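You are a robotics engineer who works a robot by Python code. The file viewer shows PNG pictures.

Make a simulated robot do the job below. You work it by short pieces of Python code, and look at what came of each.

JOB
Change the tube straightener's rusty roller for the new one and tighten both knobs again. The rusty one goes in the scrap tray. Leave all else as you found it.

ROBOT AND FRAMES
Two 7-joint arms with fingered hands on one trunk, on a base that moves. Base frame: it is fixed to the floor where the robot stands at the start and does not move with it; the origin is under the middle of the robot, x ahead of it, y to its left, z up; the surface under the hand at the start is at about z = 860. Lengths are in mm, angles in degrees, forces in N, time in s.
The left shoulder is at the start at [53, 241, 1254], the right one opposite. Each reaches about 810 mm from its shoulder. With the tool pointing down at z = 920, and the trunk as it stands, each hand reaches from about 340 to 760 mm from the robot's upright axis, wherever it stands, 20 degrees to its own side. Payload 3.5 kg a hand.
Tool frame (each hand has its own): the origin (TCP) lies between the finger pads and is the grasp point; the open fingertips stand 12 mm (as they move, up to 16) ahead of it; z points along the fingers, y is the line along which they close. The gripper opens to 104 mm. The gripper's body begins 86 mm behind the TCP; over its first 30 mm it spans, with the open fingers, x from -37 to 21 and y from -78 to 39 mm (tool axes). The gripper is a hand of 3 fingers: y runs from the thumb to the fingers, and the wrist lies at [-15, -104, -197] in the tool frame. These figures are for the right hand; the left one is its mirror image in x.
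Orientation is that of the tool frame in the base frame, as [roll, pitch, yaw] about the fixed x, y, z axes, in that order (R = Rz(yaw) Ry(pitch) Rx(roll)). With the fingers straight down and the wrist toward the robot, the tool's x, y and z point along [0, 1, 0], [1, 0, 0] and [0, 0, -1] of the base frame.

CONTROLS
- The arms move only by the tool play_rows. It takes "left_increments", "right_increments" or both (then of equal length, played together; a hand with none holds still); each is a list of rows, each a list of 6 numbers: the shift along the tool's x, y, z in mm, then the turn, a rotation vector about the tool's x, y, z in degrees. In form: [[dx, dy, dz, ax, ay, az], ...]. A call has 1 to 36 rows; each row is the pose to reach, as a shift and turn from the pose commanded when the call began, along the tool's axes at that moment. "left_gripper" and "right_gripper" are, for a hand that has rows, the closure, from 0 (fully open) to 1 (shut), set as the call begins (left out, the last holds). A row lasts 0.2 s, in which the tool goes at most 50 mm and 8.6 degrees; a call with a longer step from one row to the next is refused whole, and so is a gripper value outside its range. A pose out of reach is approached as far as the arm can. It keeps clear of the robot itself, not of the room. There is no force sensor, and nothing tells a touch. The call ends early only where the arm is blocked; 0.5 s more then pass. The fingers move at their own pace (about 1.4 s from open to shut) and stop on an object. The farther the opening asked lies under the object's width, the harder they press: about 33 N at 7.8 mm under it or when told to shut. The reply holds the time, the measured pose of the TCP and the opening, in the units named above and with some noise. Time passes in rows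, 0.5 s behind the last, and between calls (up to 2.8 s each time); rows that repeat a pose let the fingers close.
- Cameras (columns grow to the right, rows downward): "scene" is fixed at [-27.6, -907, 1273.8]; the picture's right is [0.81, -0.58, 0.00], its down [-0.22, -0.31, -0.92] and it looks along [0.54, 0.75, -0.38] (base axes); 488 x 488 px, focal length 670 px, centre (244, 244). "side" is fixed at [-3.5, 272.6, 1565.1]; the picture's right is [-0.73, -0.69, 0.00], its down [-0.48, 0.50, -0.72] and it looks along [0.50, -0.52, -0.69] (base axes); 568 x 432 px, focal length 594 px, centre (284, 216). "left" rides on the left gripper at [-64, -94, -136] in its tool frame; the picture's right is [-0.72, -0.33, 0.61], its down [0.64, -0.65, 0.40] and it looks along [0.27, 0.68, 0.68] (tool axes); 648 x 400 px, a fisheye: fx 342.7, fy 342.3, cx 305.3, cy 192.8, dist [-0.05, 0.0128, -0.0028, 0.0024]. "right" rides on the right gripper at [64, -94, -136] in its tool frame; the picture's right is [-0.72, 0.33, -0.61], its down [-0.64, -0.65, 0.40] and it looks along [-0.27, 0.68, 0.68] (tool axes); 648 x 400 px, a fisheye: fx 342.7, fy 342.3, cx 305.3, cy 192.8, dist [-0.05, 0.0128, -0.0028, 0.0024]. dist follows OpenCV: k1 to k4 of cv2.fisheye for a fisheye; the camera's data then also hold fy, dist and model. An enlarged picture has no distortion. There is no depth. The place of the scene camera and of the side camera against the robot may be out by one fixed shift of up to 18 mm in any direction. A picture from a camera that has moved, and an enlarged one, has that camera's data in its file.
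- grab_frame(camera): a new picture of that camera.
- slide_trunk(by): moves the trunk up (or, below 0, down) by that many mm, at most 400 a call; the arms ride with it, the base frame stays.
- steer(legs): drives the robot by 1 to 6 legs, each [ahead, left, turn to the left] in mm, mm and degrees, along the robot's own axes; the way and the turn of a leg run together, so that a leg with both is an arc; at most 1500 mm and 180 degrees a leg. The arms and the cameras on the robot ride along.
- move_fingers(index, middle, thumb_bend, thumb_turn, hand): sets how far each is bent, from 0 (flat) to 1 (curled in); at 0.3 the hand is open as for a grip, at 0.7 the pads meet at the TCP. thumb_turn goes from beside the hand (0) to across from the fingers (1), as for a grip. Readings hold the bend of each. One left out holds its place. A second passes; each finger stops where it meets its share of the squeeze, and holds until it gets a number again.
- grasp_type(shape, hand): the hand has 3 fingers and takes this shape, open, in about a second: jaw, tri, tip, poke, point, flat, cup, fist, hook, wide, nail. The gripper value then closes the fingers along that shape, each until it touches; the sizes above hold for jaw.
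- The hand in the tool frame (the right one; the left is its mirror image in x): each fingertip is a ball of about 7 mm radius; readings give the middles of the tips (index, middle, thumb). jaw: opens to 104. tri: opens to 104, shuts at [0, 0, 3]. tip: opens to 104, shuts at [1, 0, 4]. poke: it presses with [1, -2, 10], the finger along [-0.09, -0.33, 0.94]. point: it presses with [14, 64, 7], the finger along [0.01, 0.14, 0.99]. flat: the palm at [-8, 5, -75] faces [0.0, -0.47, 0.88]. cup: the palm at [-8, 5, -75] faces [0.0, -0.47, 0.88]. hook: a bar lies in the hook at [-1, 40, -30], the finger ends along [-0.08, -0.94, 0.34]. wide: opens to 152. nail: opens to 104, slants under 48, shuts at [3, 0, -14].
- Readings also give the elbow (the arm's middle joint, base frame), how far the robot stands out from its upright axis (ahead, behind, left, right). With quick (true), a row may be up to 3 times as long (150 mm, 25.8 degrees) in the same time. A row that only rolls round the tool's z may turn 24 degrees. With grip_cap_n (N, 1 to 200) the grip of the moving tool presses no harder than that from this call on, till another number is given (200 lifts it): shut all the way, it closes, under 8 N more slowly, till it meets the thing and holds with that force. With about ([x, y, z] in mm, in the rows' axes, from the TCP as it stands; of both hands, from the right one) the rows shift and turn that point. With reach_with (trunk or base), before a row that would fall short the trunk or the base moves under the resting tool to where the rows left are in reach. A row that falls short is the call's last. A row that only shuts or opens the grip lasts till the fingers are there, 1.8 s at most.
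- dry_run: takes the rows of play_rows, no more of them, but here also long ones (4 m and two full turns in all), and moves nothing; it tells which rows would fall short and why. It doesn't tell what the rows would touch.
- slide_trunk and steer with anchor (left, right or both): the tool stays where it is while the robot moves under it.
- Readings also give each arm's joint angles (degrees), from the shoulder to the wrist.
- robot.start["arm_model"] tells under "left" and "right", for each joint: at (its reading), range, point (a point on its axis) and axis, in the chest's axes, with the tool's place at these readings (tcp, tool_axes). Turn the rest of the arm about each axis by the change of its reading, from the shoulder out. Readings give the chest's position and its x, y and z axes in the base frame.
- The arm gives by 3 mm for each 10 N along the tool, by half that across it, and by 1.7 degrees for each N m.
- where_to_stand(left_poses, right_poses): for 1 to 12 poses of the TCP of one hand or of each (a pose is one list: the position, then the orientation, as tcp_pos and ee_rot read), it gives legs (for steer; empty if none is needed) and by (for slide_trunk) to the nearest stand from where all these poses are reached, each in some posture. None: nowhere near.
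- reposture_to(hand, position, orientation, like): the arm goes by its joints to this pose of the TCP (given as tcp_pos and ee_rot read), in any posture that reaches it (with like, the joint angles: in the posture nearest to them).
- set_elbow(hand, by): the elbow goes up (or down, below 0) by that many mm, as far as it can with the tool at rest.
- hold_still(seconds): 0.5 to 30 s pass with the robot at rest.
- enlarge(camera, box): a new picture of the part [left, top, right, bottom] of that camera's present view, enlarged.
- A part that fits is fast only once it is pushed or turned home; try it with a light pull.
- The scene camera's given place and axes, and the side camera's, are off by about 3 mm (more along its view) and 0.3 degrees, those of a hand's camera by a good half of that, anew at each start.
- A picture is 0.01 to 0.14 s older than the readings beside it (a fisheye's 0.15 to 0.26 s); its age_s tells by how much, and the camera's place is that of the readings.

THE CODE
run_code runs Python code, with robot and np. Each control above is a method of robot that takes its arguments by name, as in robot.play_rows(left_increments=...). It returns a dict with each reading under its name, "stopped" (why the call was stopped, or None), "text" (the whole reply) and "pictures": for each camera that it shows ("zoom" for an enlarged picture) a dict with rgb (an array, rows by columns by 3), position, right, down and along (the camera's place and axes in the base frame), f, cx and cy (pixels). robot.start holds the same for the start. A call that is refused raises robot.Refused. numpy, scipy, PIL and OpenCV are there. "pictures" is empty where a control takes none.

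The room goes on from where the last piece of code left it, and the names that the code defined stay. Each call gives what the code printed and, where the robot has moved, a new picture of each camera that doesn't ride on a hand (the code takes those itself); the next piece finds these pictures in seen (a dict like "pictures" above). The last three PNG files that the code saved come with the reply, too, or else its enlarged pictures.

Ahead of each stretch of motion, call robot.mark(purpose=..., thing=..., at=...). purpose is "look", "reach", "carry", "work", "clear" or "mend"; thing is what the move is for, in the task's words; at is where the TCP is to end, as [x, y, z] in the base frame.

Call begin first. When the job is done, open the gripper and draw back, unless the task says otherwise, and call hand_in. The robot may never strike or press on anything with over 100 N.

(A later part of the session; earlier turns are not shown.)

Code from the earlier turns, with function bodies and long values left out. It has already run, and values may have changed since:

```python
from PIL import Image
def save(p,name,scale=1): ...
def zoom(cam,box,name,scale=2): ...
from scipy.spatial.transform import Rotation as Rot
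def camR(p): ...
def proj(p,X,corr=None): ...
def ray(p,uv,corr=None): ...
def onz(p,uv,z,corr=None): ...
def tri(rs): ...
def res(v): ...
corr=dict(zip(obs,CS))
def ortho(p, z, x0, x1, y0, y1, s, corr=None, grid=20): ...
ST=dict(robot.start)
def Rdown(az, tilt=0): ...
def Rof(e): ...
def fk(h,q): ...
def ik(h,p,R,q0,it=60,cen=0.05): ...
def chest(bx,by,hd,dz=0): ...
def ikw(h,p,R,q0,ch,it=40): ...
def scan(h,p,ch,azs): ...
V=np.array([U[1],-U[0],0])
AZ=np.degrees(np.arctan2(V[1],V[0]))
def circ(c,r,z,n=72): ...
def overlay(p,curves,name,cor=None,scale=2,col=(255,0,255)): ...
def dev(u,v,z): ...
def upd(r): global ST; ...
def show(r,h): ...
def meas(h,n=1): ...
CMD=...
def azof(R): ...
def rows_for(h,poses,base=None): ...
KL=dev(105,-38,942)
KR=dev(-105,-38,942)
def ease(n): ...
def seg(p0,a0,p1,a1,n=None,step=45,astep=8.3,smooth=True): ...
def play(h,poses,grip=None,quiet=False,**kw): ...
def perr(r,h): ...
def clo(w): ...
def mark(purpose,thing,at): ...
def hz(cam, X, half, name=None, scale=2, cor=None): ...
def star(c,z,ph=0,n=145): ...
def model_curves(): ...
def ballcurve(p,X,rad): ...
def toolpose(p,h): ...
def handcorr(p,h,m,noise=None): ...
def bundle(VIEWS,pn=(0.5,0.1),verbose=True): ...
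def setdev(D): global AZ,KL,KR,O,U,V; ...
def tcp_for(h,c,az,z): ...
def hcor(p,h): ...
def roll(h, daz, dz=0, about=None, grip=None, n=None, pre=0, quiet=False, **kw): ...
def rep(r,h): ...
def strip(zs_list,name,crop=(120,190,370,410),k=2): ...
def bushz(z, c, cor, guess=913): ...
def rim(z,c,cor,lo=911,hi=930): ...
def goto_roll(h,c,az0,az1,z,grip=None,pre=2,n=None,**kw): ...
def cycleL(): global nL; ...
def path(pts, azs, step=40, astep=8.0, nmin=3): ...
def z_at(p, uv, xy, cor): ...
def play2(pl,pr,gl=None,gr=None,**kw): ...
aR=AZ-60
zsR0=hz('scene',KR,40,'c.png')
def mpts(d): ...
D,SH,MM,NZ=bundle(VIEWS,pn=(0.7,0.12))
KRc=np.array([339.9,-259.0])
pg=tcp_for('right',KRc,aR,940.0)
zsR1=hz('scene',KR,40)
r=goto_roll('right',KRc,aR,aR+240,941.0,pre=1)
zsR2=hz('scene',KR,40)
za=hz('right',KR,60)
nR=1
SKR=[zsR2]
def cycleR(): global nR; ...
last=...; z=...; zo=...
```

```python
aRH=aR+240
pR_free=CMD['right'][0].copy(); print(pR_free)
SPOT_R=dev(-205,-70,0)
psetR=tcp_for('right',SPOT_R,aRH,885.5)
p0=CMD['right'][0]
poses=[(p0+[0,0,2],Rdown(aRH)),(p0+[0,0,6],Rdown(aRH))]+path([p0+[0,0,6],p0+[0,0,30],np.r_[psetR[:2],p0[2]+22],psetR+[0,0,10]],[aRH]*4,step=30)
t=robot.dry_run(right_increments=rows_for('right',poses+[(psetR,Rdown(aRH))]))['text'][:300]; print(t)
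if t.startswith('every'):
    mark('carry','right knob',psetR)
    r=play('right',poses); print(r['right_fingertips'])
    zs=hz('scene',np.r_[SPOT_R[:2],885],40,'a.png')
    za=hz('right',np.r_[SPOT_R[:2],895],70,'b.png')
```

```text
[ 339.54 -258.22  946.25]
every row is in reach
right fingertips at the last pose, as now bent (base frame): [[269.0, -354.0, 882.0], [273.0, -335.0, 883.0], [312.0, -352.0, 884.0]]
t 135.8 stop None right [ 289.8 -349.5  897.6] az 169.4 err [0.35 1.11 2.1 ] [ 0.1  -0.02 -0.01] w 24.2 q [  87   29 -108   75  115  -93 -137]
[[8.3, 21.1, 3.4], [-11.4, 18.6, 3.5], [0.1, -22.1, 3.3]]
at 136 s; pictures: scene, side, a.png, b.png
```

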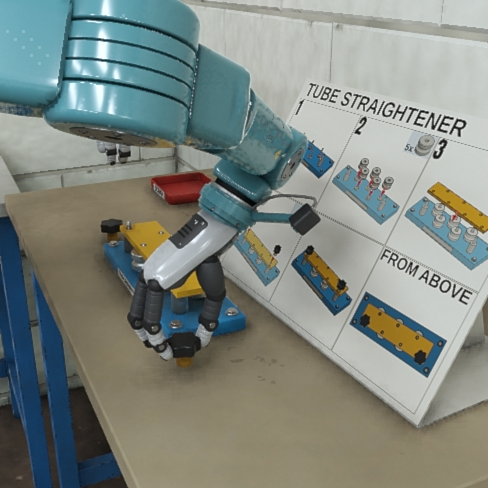

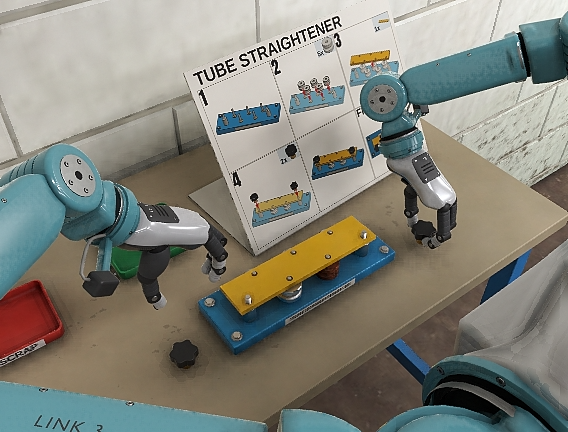

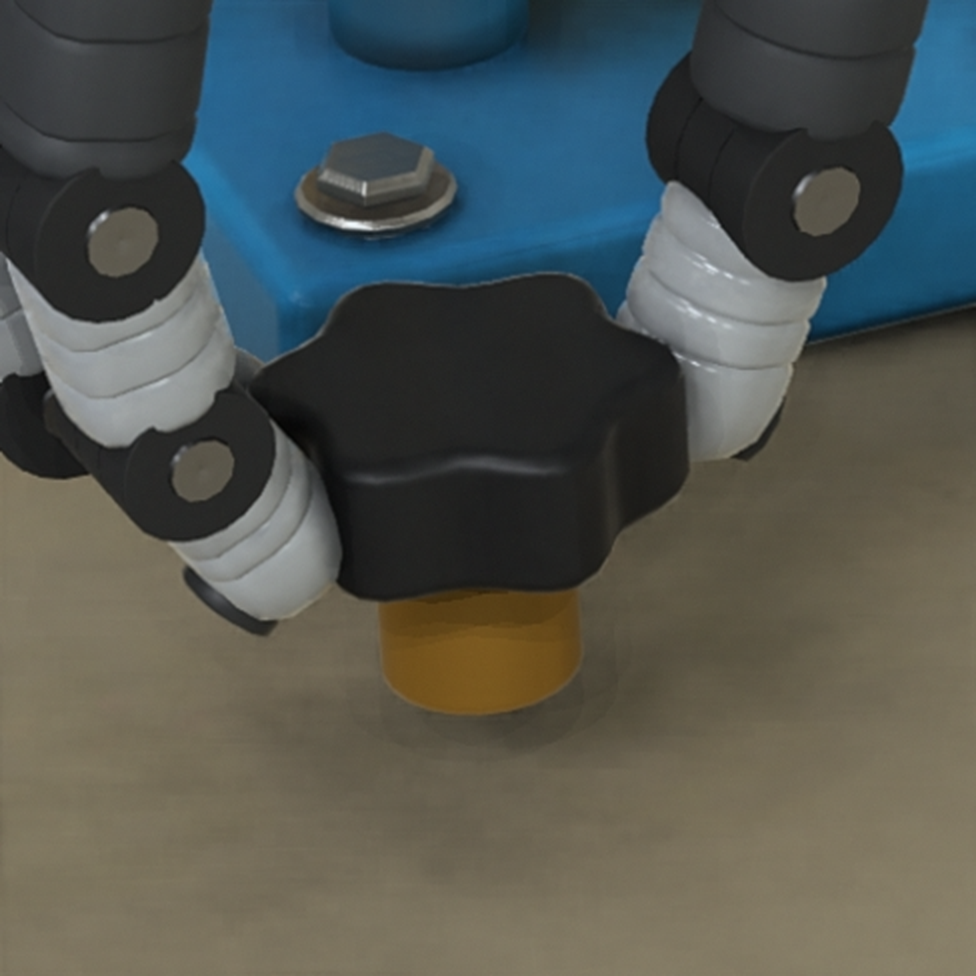

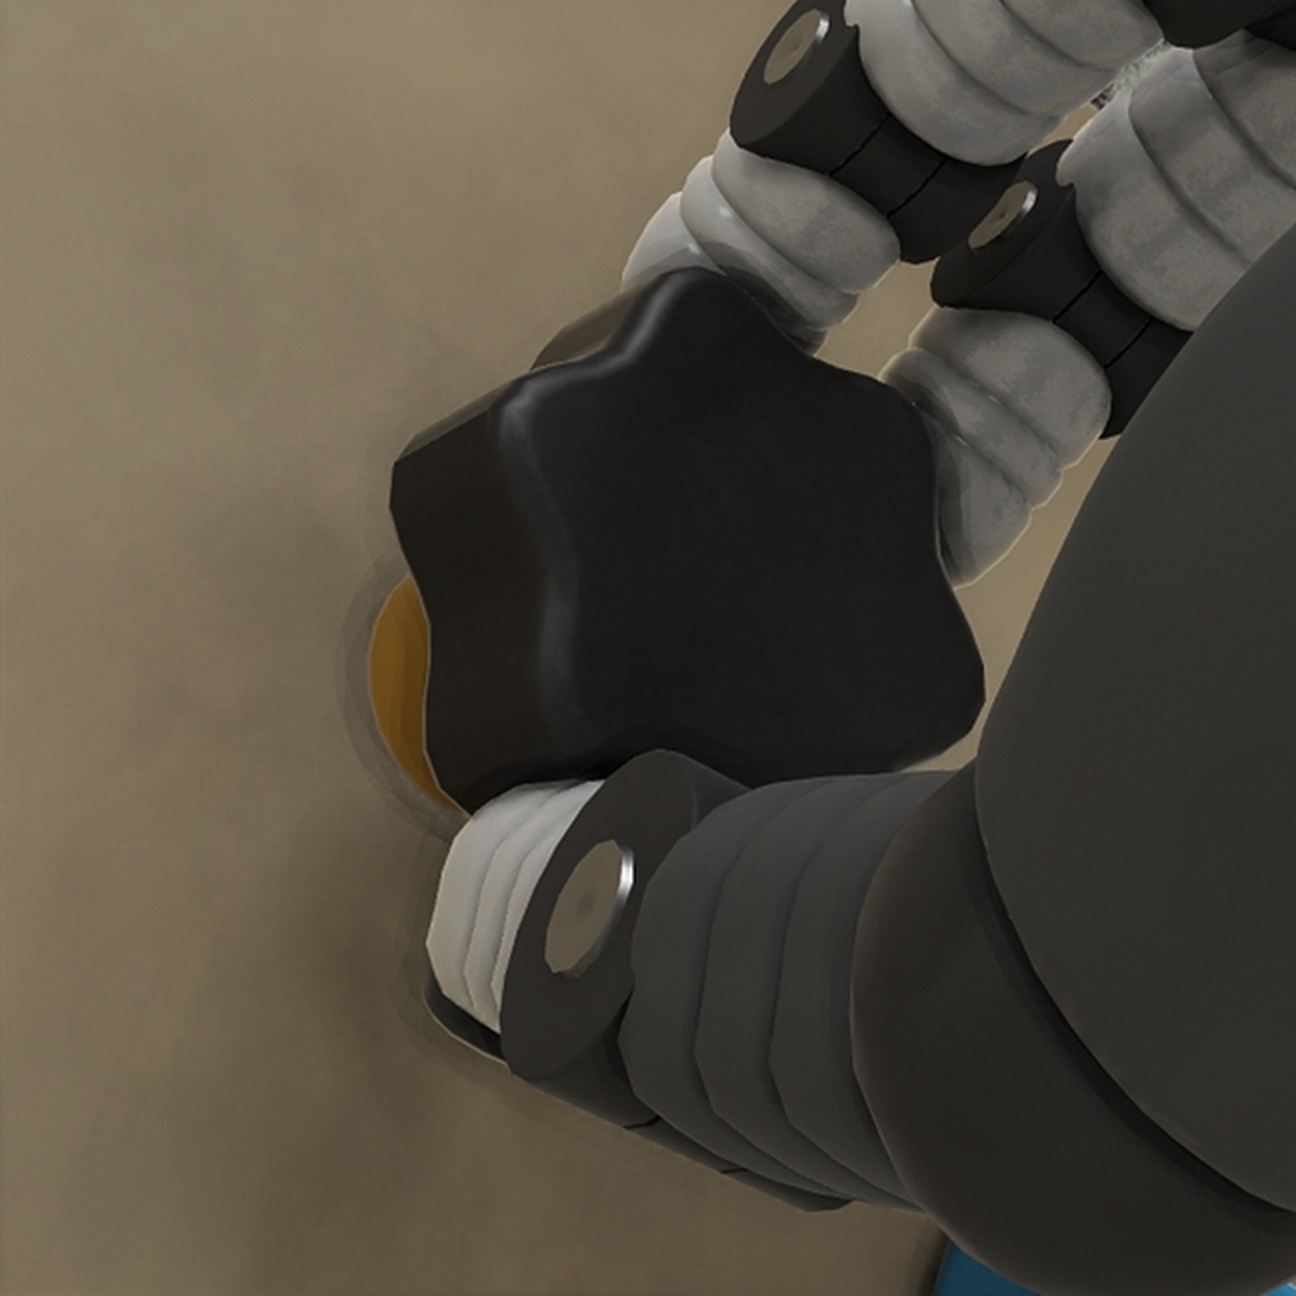

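```python
tp=np.array(r['right_fingertips'])@Rof(r['right_ee_rot']).T+np.array(r['right_tcp_pos']); print(tp)
print('bush',z_at(zs,(481/2,662/2),SPOT_R+[0.3,1,0],corr['scene']))
print('thumb ball centre',z_at(zs,(722/2,385/2),tp[2],corr['scene']),'middle',z_at(zs,(270/2,548/2),tp[1],corr['scene']))
overlay(zs,[ballcurve(zs,t,7) for t in tp],'c.png',corr['scene'])
mark('carry','right knob',psetR)
r=play('right',seg(CMD['right'][0],aRH,psetR,aRH,n=4))
zs1_=hz('scene',np.r_[SPOT_R[:2],885],40)
mark('clear','right knob',psetR+[0,0,30])
r=play('right',[(psetR+[0,0,0.2*i],Rdown(aRH)) for i in (1,2,3)]+seg(psetR+[0,0,.6],aRH,psetR+[0,0,30],aRH,n=3),grip=clo(66))
zs2_=hz('scene',np.r_[SPOT_R[:2],885],40)
strip([zs1_,zs2_],'a.png',crop=(100,150,390,440))
zRk1=hz('right',np.r_[SPOT_R[:2],885],60,'b.png')
```

```text
[[ 267.53 -353.77  894.19]
 [ 273.62 -334.87  894.12]
 [ 311.51 -353.66  894.3 ]]
bush (np.float64(868.7009548533501), array(-0.11))
thumb ball centre (np.float64(891.1140221204273), array(-2.32)) middle (np.float64(878.3966530952839), array(-3.88))
t 136.9 stop None right [ 289.5 -348.6  885.6] az 169.4 err [0.05 2.01 0.1 ] [ 0.1  -0.02 -0.01] w 24.2 q [  85   28 -108   73  114  -92 -138]
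t 139.8 stop None right [ 289.9 -349.9  914.6] az 169.4 err [ 0.45  0.71 -0.9 ] [ 0.08 -0.12 -0.01] w 65.7 q [  89   30 -108   77  116  -94 -136]
at 140 s; pictures: scene, side, c.png, a.png, b.png
```

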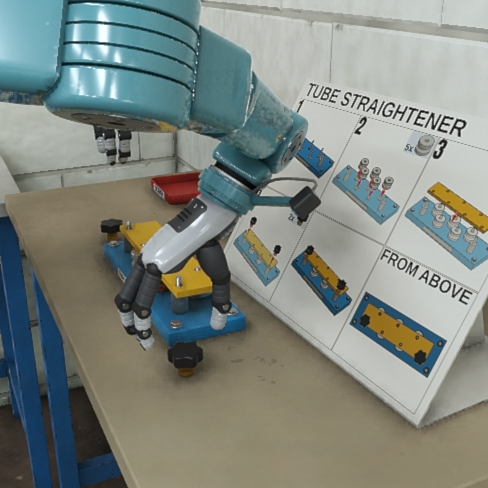

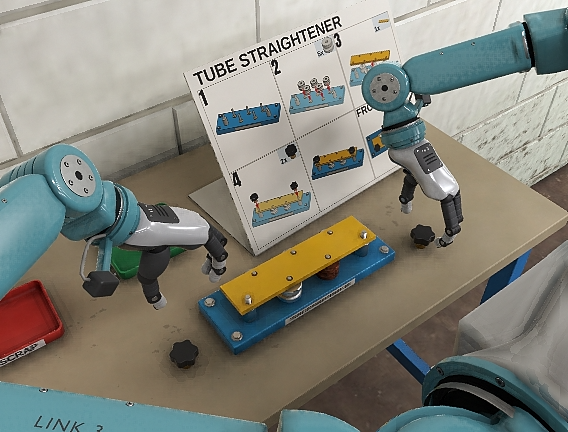

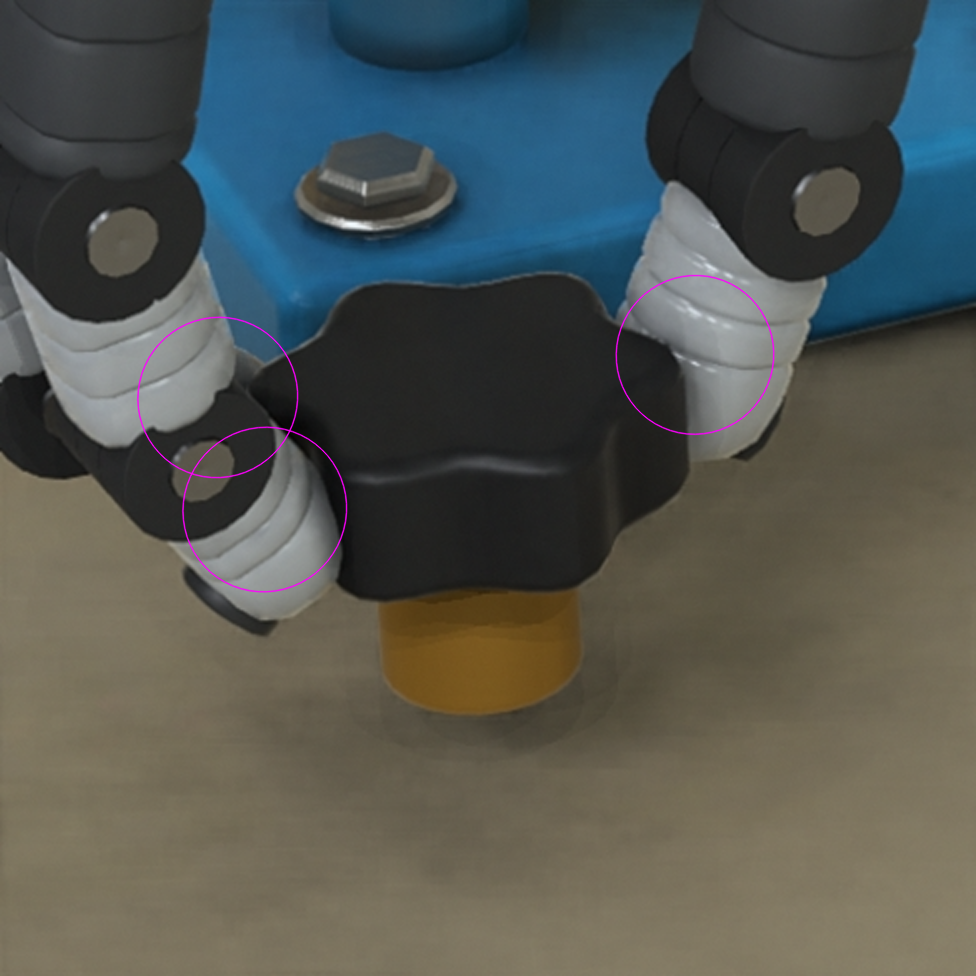

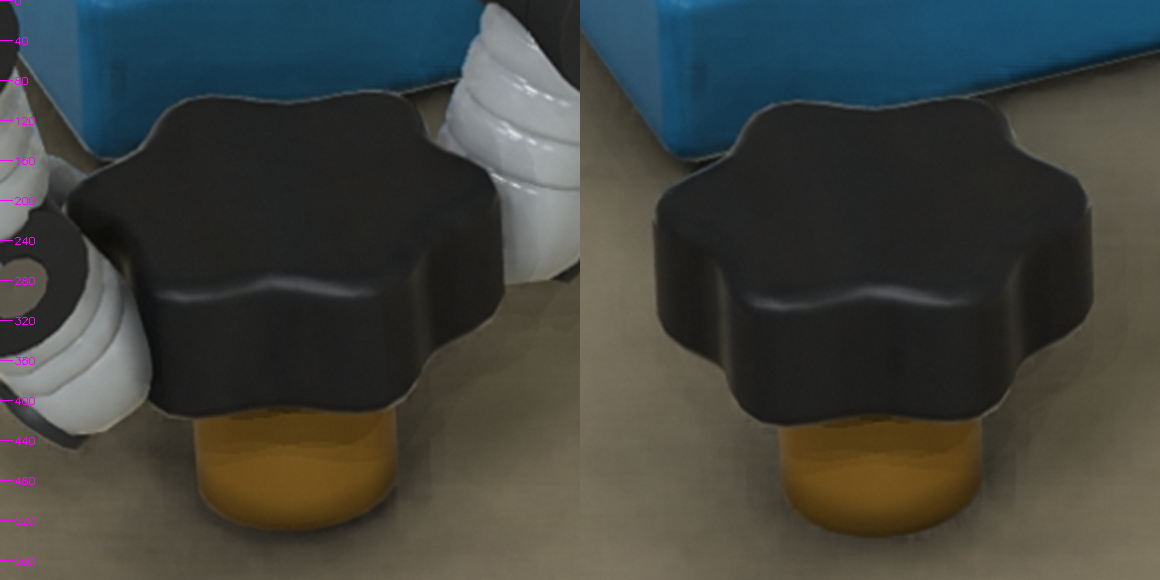

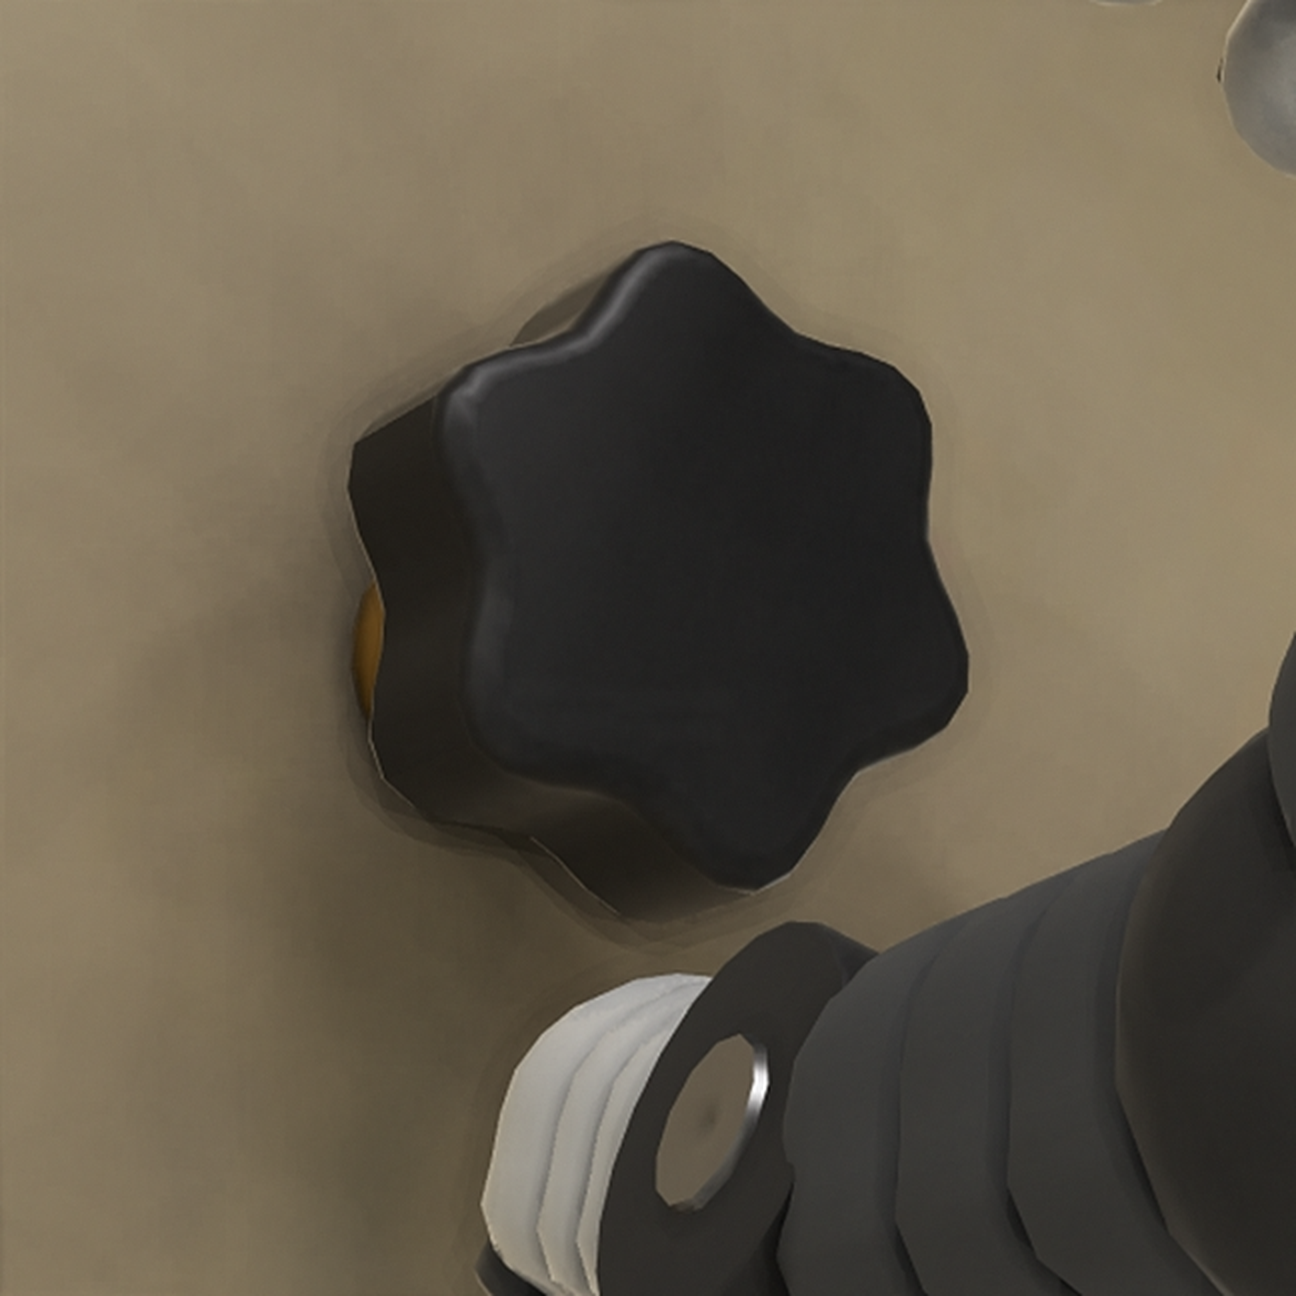

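```python
setdev(D)
PC=dev(1.8,-18.5,0)
pgP=PC+[0,0,915.3]
mark('reach','top plate',pgP)
p0=CMD['right'][0]
poses=path([p0,p0+[0,0,60],PC+[0,0,985],PC+[0,0,935]],[aRH,aRH-45,AZ+10,AZ],astep=8.4,step=40)
print(len(poses))
t=robot.dry_run(right_increments=rows_for('right',poses+[(pgP,Rdown(AZ))]))['text'][:300]; print(t)
for p,R in poses[::3]:
    w=p+R@np.array([-15,-104,-197]); cam=p+R@np.array([64,-94,-136]); nb=np.array([-0.94,0.101,0.326]); b0=np.array([465.2,-149.4,862])
    print(p,round(azof(R)),round((w-b0)@nb),round((cam-b0)@nb))
```

```text
29
every row is in reach
right fingertips at the last pose, as now bent (base frame): [[420.0, -157.0, 912.0], [416.0, -174.0, 912.0], [339.0, -149.0, 913.0]]
[ 289.45 -350.61  916.26] 169 128 124
[ 289.45 -350.61  927.69] 160 132 138
[ 290.58 -348.16  950.84] 141 147 175
[ 299.42 -328.94  968.3 ] 117 171 220
[ 313.77 -297.77  976.07] 92 201 257
[ 330.37 -261.71  979.87] 67 233 282
[ 347.95 -223.52  981.07] 42 261 290
[ 364.99 -186.49  978.59] 17 277 278
[ 376.57 -161.34  966.94] -2 277 254
[ 378.35 -157.47  937.72] -10 269 234
at 140 s; pictures: scene, side
```

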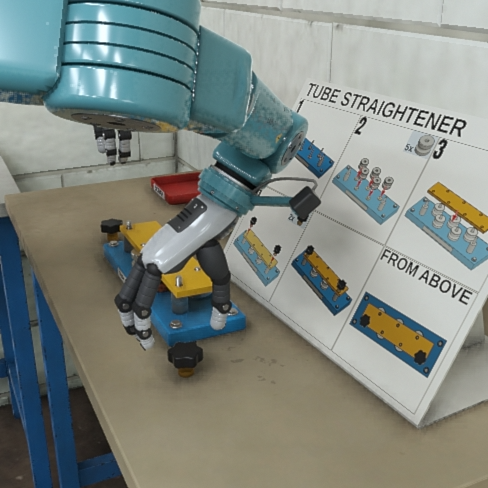

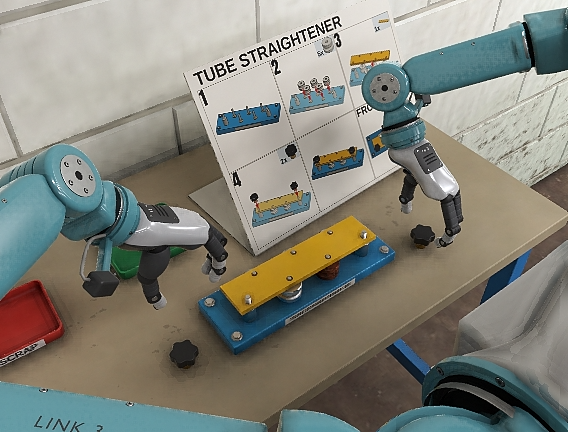

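```python
r=play('right',poses,grip=clo(72)); print(r['right_fingertips'])
tp=np.array(r['right_fingertips'])@Rof(r['right_ee_rot']).T+np.array(r['right_tcp_pos']); print(tp)
zs=hz('scene',PC+[0,0,920],55); overlay(zs,[ballcurve(zs,t,7) for t in tp]+model_curves(),'a.png',corr['scene'])
zl=hz('left',PC+[0,0,920],55); overlay(zl,[ballcurve(zl,t,7) for t in tp]+model_curves(),'b.png',handcorr(zl,'left',MM['left'],NZ[6]))
zR3=hz('right',dev(40,-18,912),120); overlay(zR3,model_curves()+[circ(KL,2.6,925)],'c.png',hcor(zR3,'right'))
```

```text
t 145.9 stop None right [ 377.6 -156.   935.2] az -10.6 err [-0.75  1.47  0.2 ] [ 0.02  0.1  -0.01] w 72.4 q [  91   13 -109  104   43  -78  104]
[[6.6, 43.5, 4.6], [-11.0, 42.9, 3.8], [0.4, -43.9, 2.1]]
[[ 421.56 -157.51  930.52]
 [ 417.74 -174.7   931.33]
 [ 334.52 -147.53  933.18]]
at 146 s; pictures: scene, side, a.png, b.png, c.png
```

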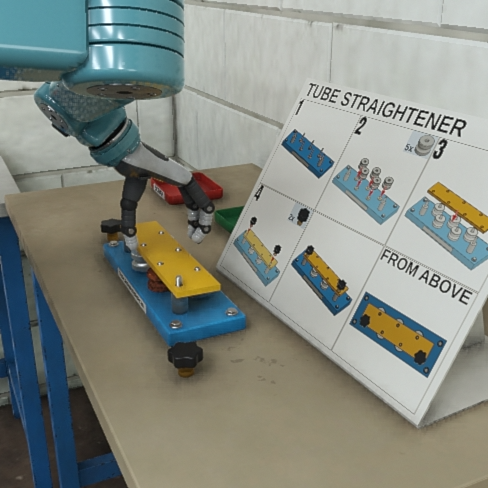

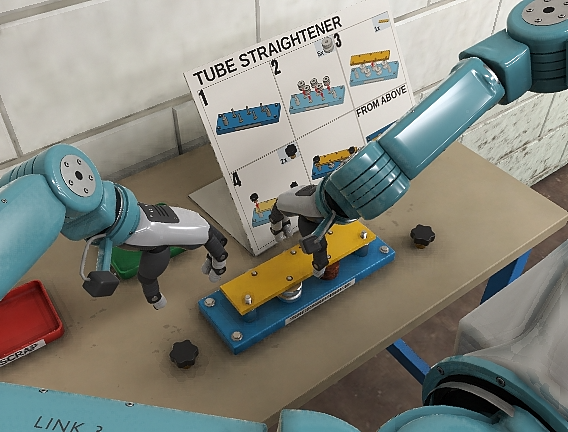

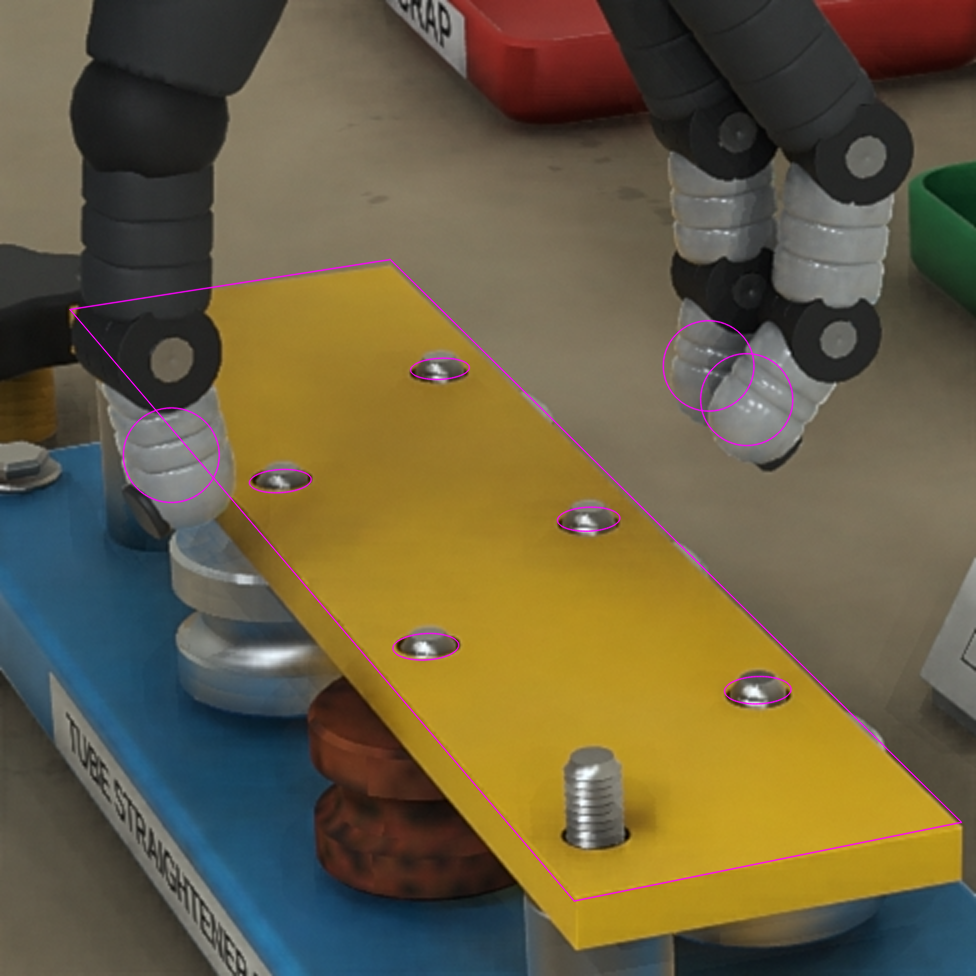

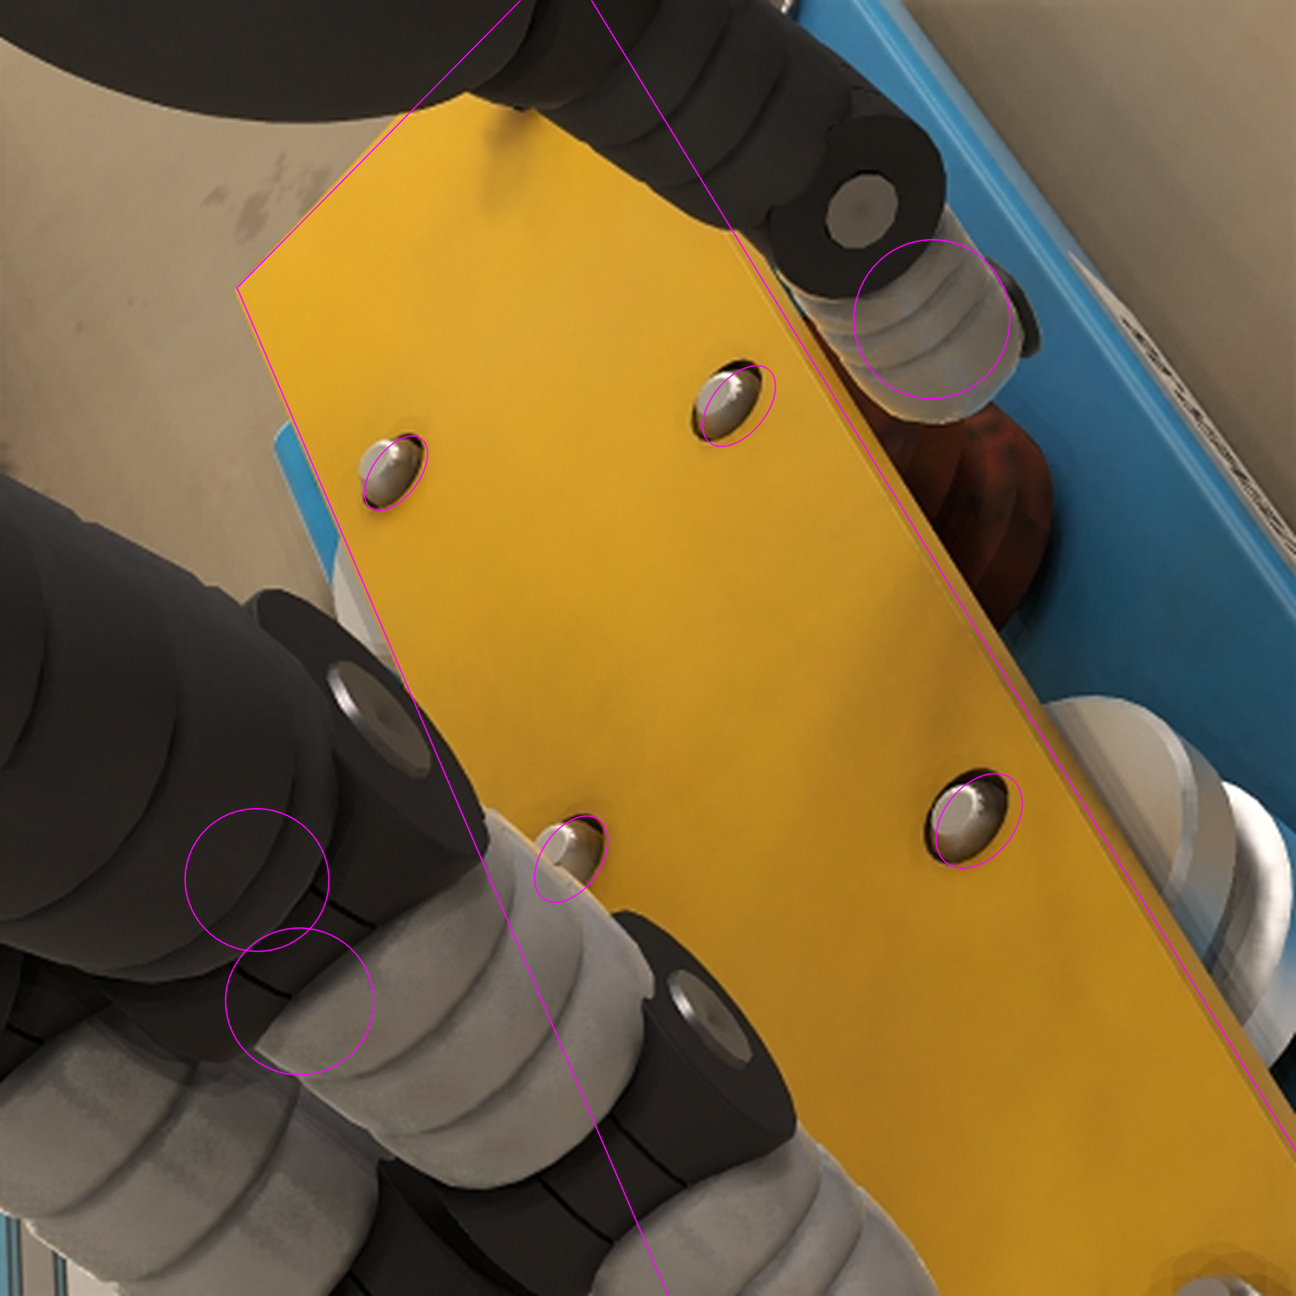

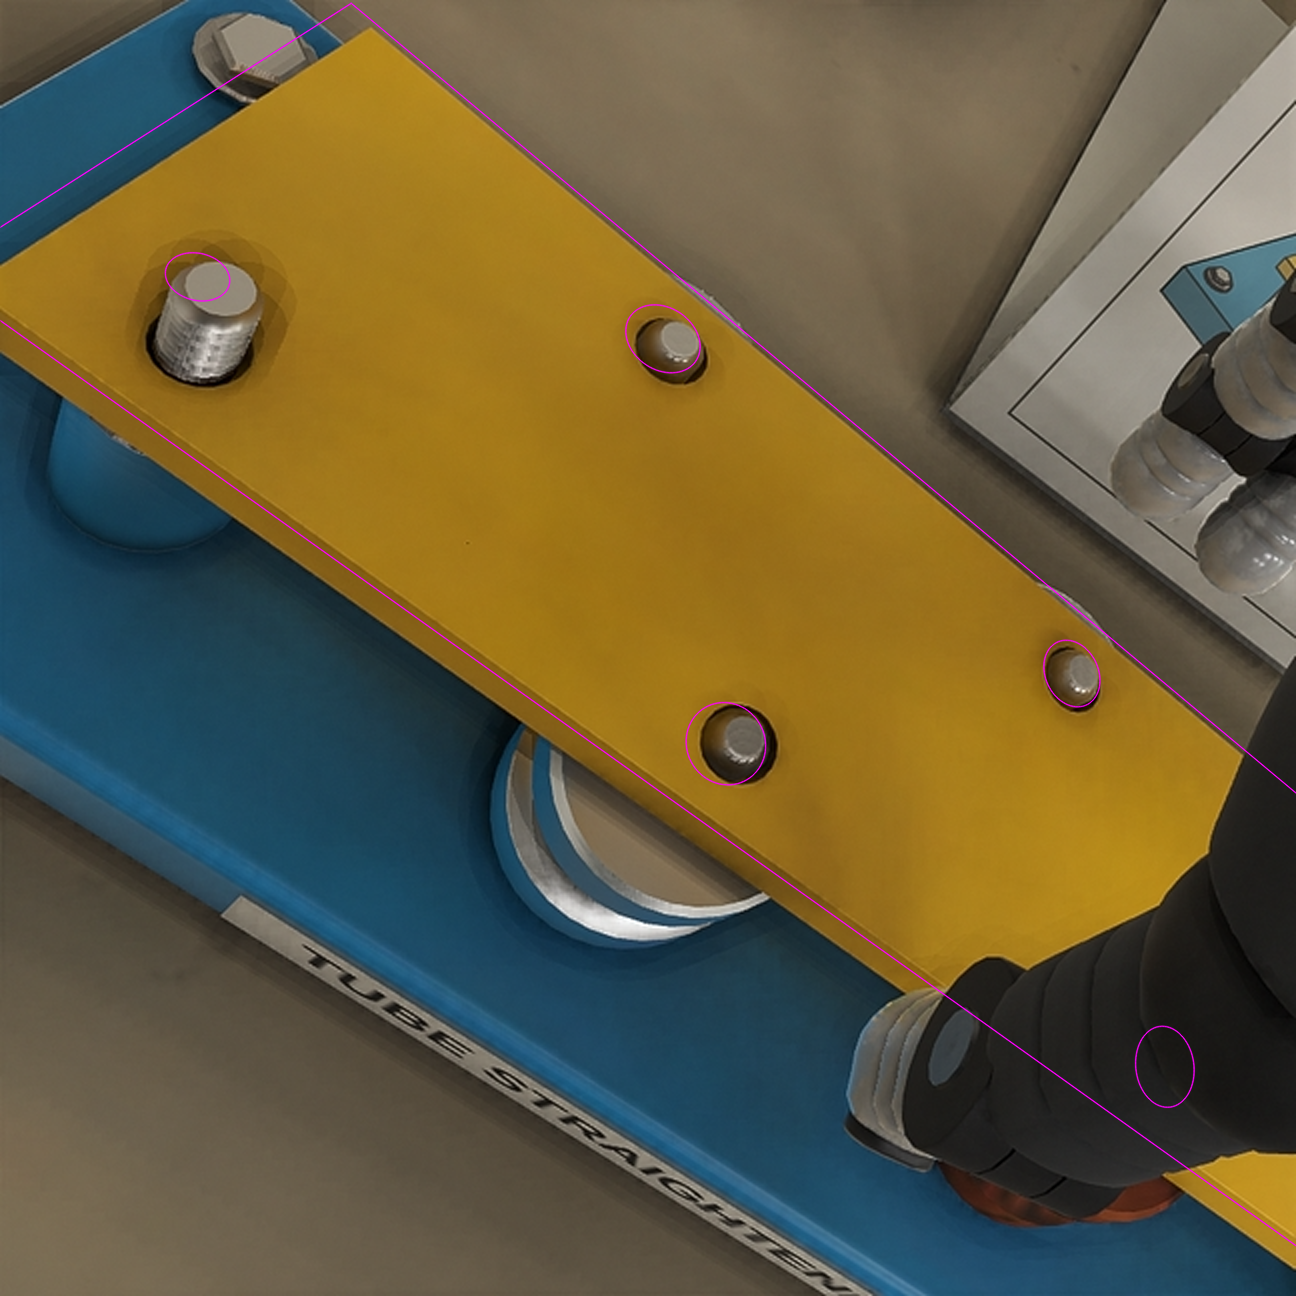

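```python
CMD['right']=(CMD['right'][0]+np.array([0,1.0,0]),CMD['right'][1])
PC=dev(1.0,-18.5,0); pgP=PC+[0,0,915.8]
def Rt(az,tx=0,ty=0): return Rdown(az)@Rot.from_rotvec(np.radians([tx,ty,0])).as_matrix()
RP=Rt(AZ,-1.5)
p0=CMD['right'][0]
mark('reach','top plate',pgP)
r=play('right',[(p0+(pgP-p0)*s,Rt(AZ,-1.5*s)) for s in ease(5)])
zsa=hz('scene',PC+[0,0,912],55)
r=play('right',[(pgP,RP)],grip=clo(40)); print(r['right_fingertips'])
zs=hz('scene',PC+[0,0,912],55)
Image.fromarray(np.hstack([zsa['rgb'],zs['rgb']]).astype(np.uint8)).resize((1464,732),Image.LANCZOS).save('a.png')
zl=hz('left',PC+[0,0,912],55,'b.png')
zR4=hz('right',dev(40,-18,912),120,'c.png')
```

```text
t 147.3 stop None right [ 379.7 -157.8  917.2] az -10.4 err [1.49 0.45 1.4 ] [-0.06  0.21  0.19] w 72.4 q [  88   13 -110  103   39  -78  105]
t 148.8 stop None right [ 378.2 -160.6  916.6] az -10.7 err [-0.01 -2.35  0.8 ] [ 0.06 -0.22 -0.11] w 44.9 q [  88   13 -110  104   38  -78  106]
[[5.4, 32.8, 3.9], [-11.7, 33.4, 4.4], [0.6, -32.3, 2.6]]
at 149 s; pictures: scene, side, a.png, b.png, c.png
```

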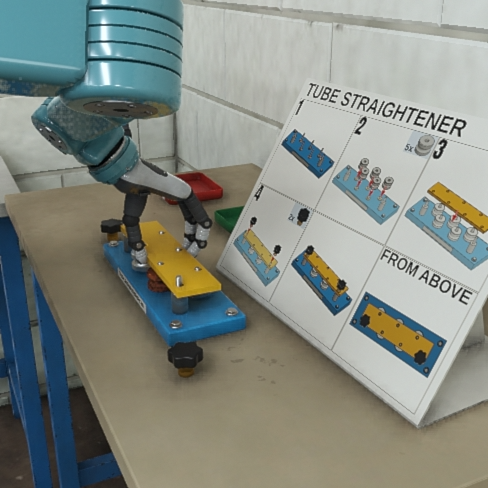

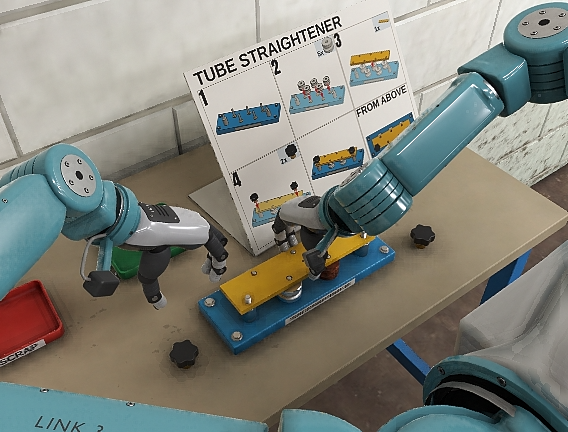

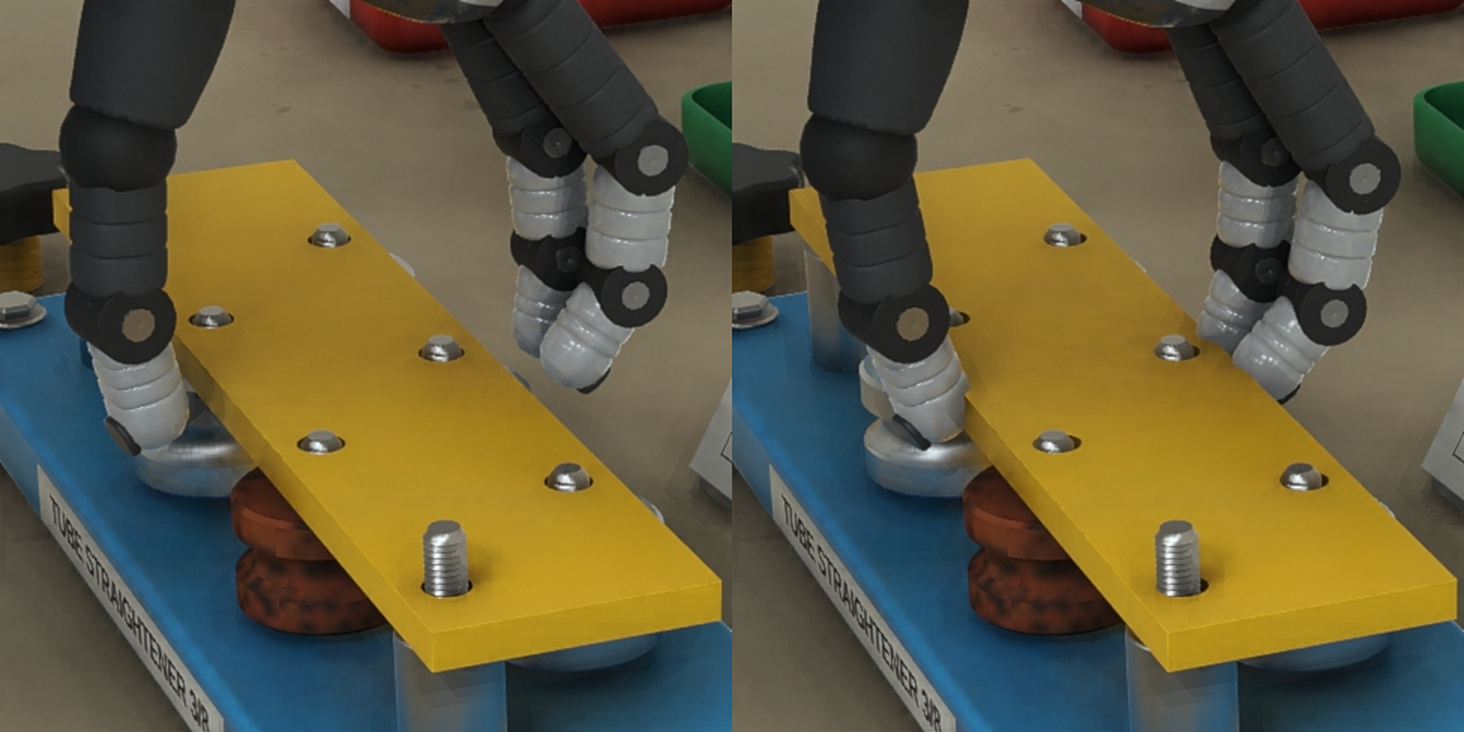

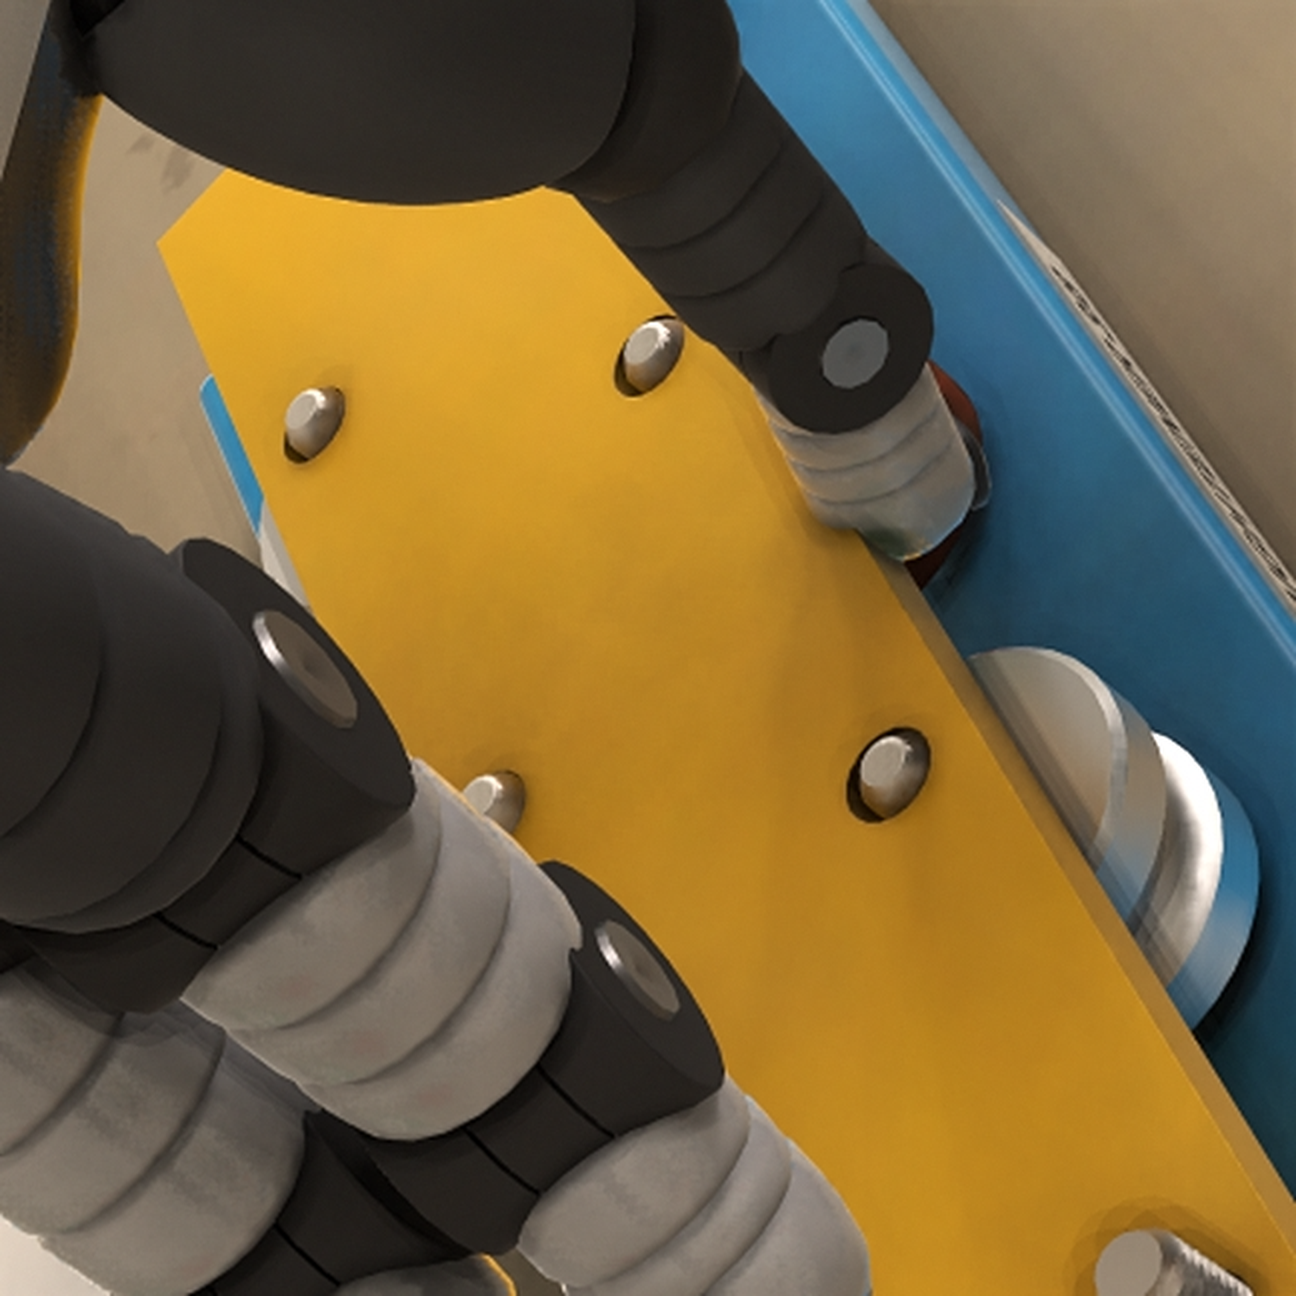

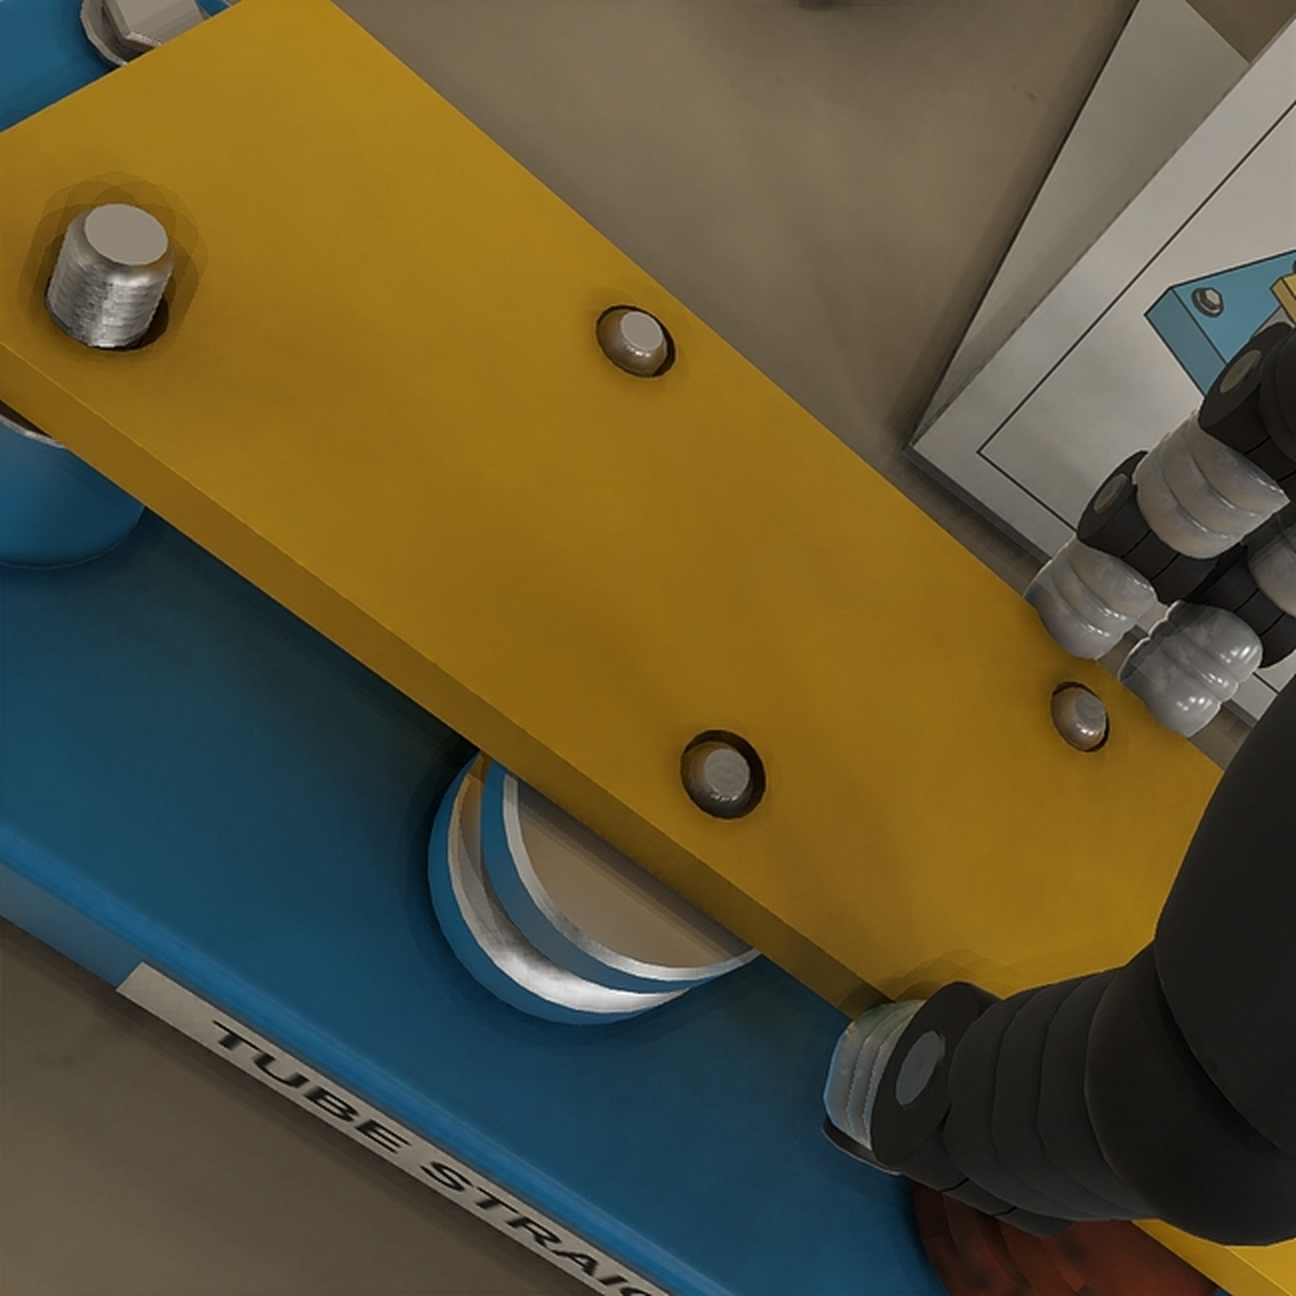

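```python
zP0=zs; zlP0=zl
PARK=dev(-290,-75,990)
mark('carry','top plate',PARK)
pP1=pgP-0.5*V
r=play('right',[(pgP+(pP1+[0,0,8]-pgP)*s,RP) for s in ease(5)]); print(r['right_fingertips'])
zs=hz('scene',PC+[0,0,912],55,'a.png')
zl=hz('left',PC+[0,0,912],90,'b.png')
zd=hz('side',PC+[0,0,912],90,'c.png')
```

```text
t 150.3 stop None right [ 377.5 -158.7  921.3] az -10.5 err [-0.22 -0.54 -2.5 ] [-0.   -0.    0.09] w 45.4 q [  90   13 -111  105   39  -78  106]
[[4.5, 32.0, 3.8], [-11.1, 31.2, 3.7], [0.5, -33.5, 3.1]]
at 150 s; pictures: scene, side, a.png, b.png, c.png
```

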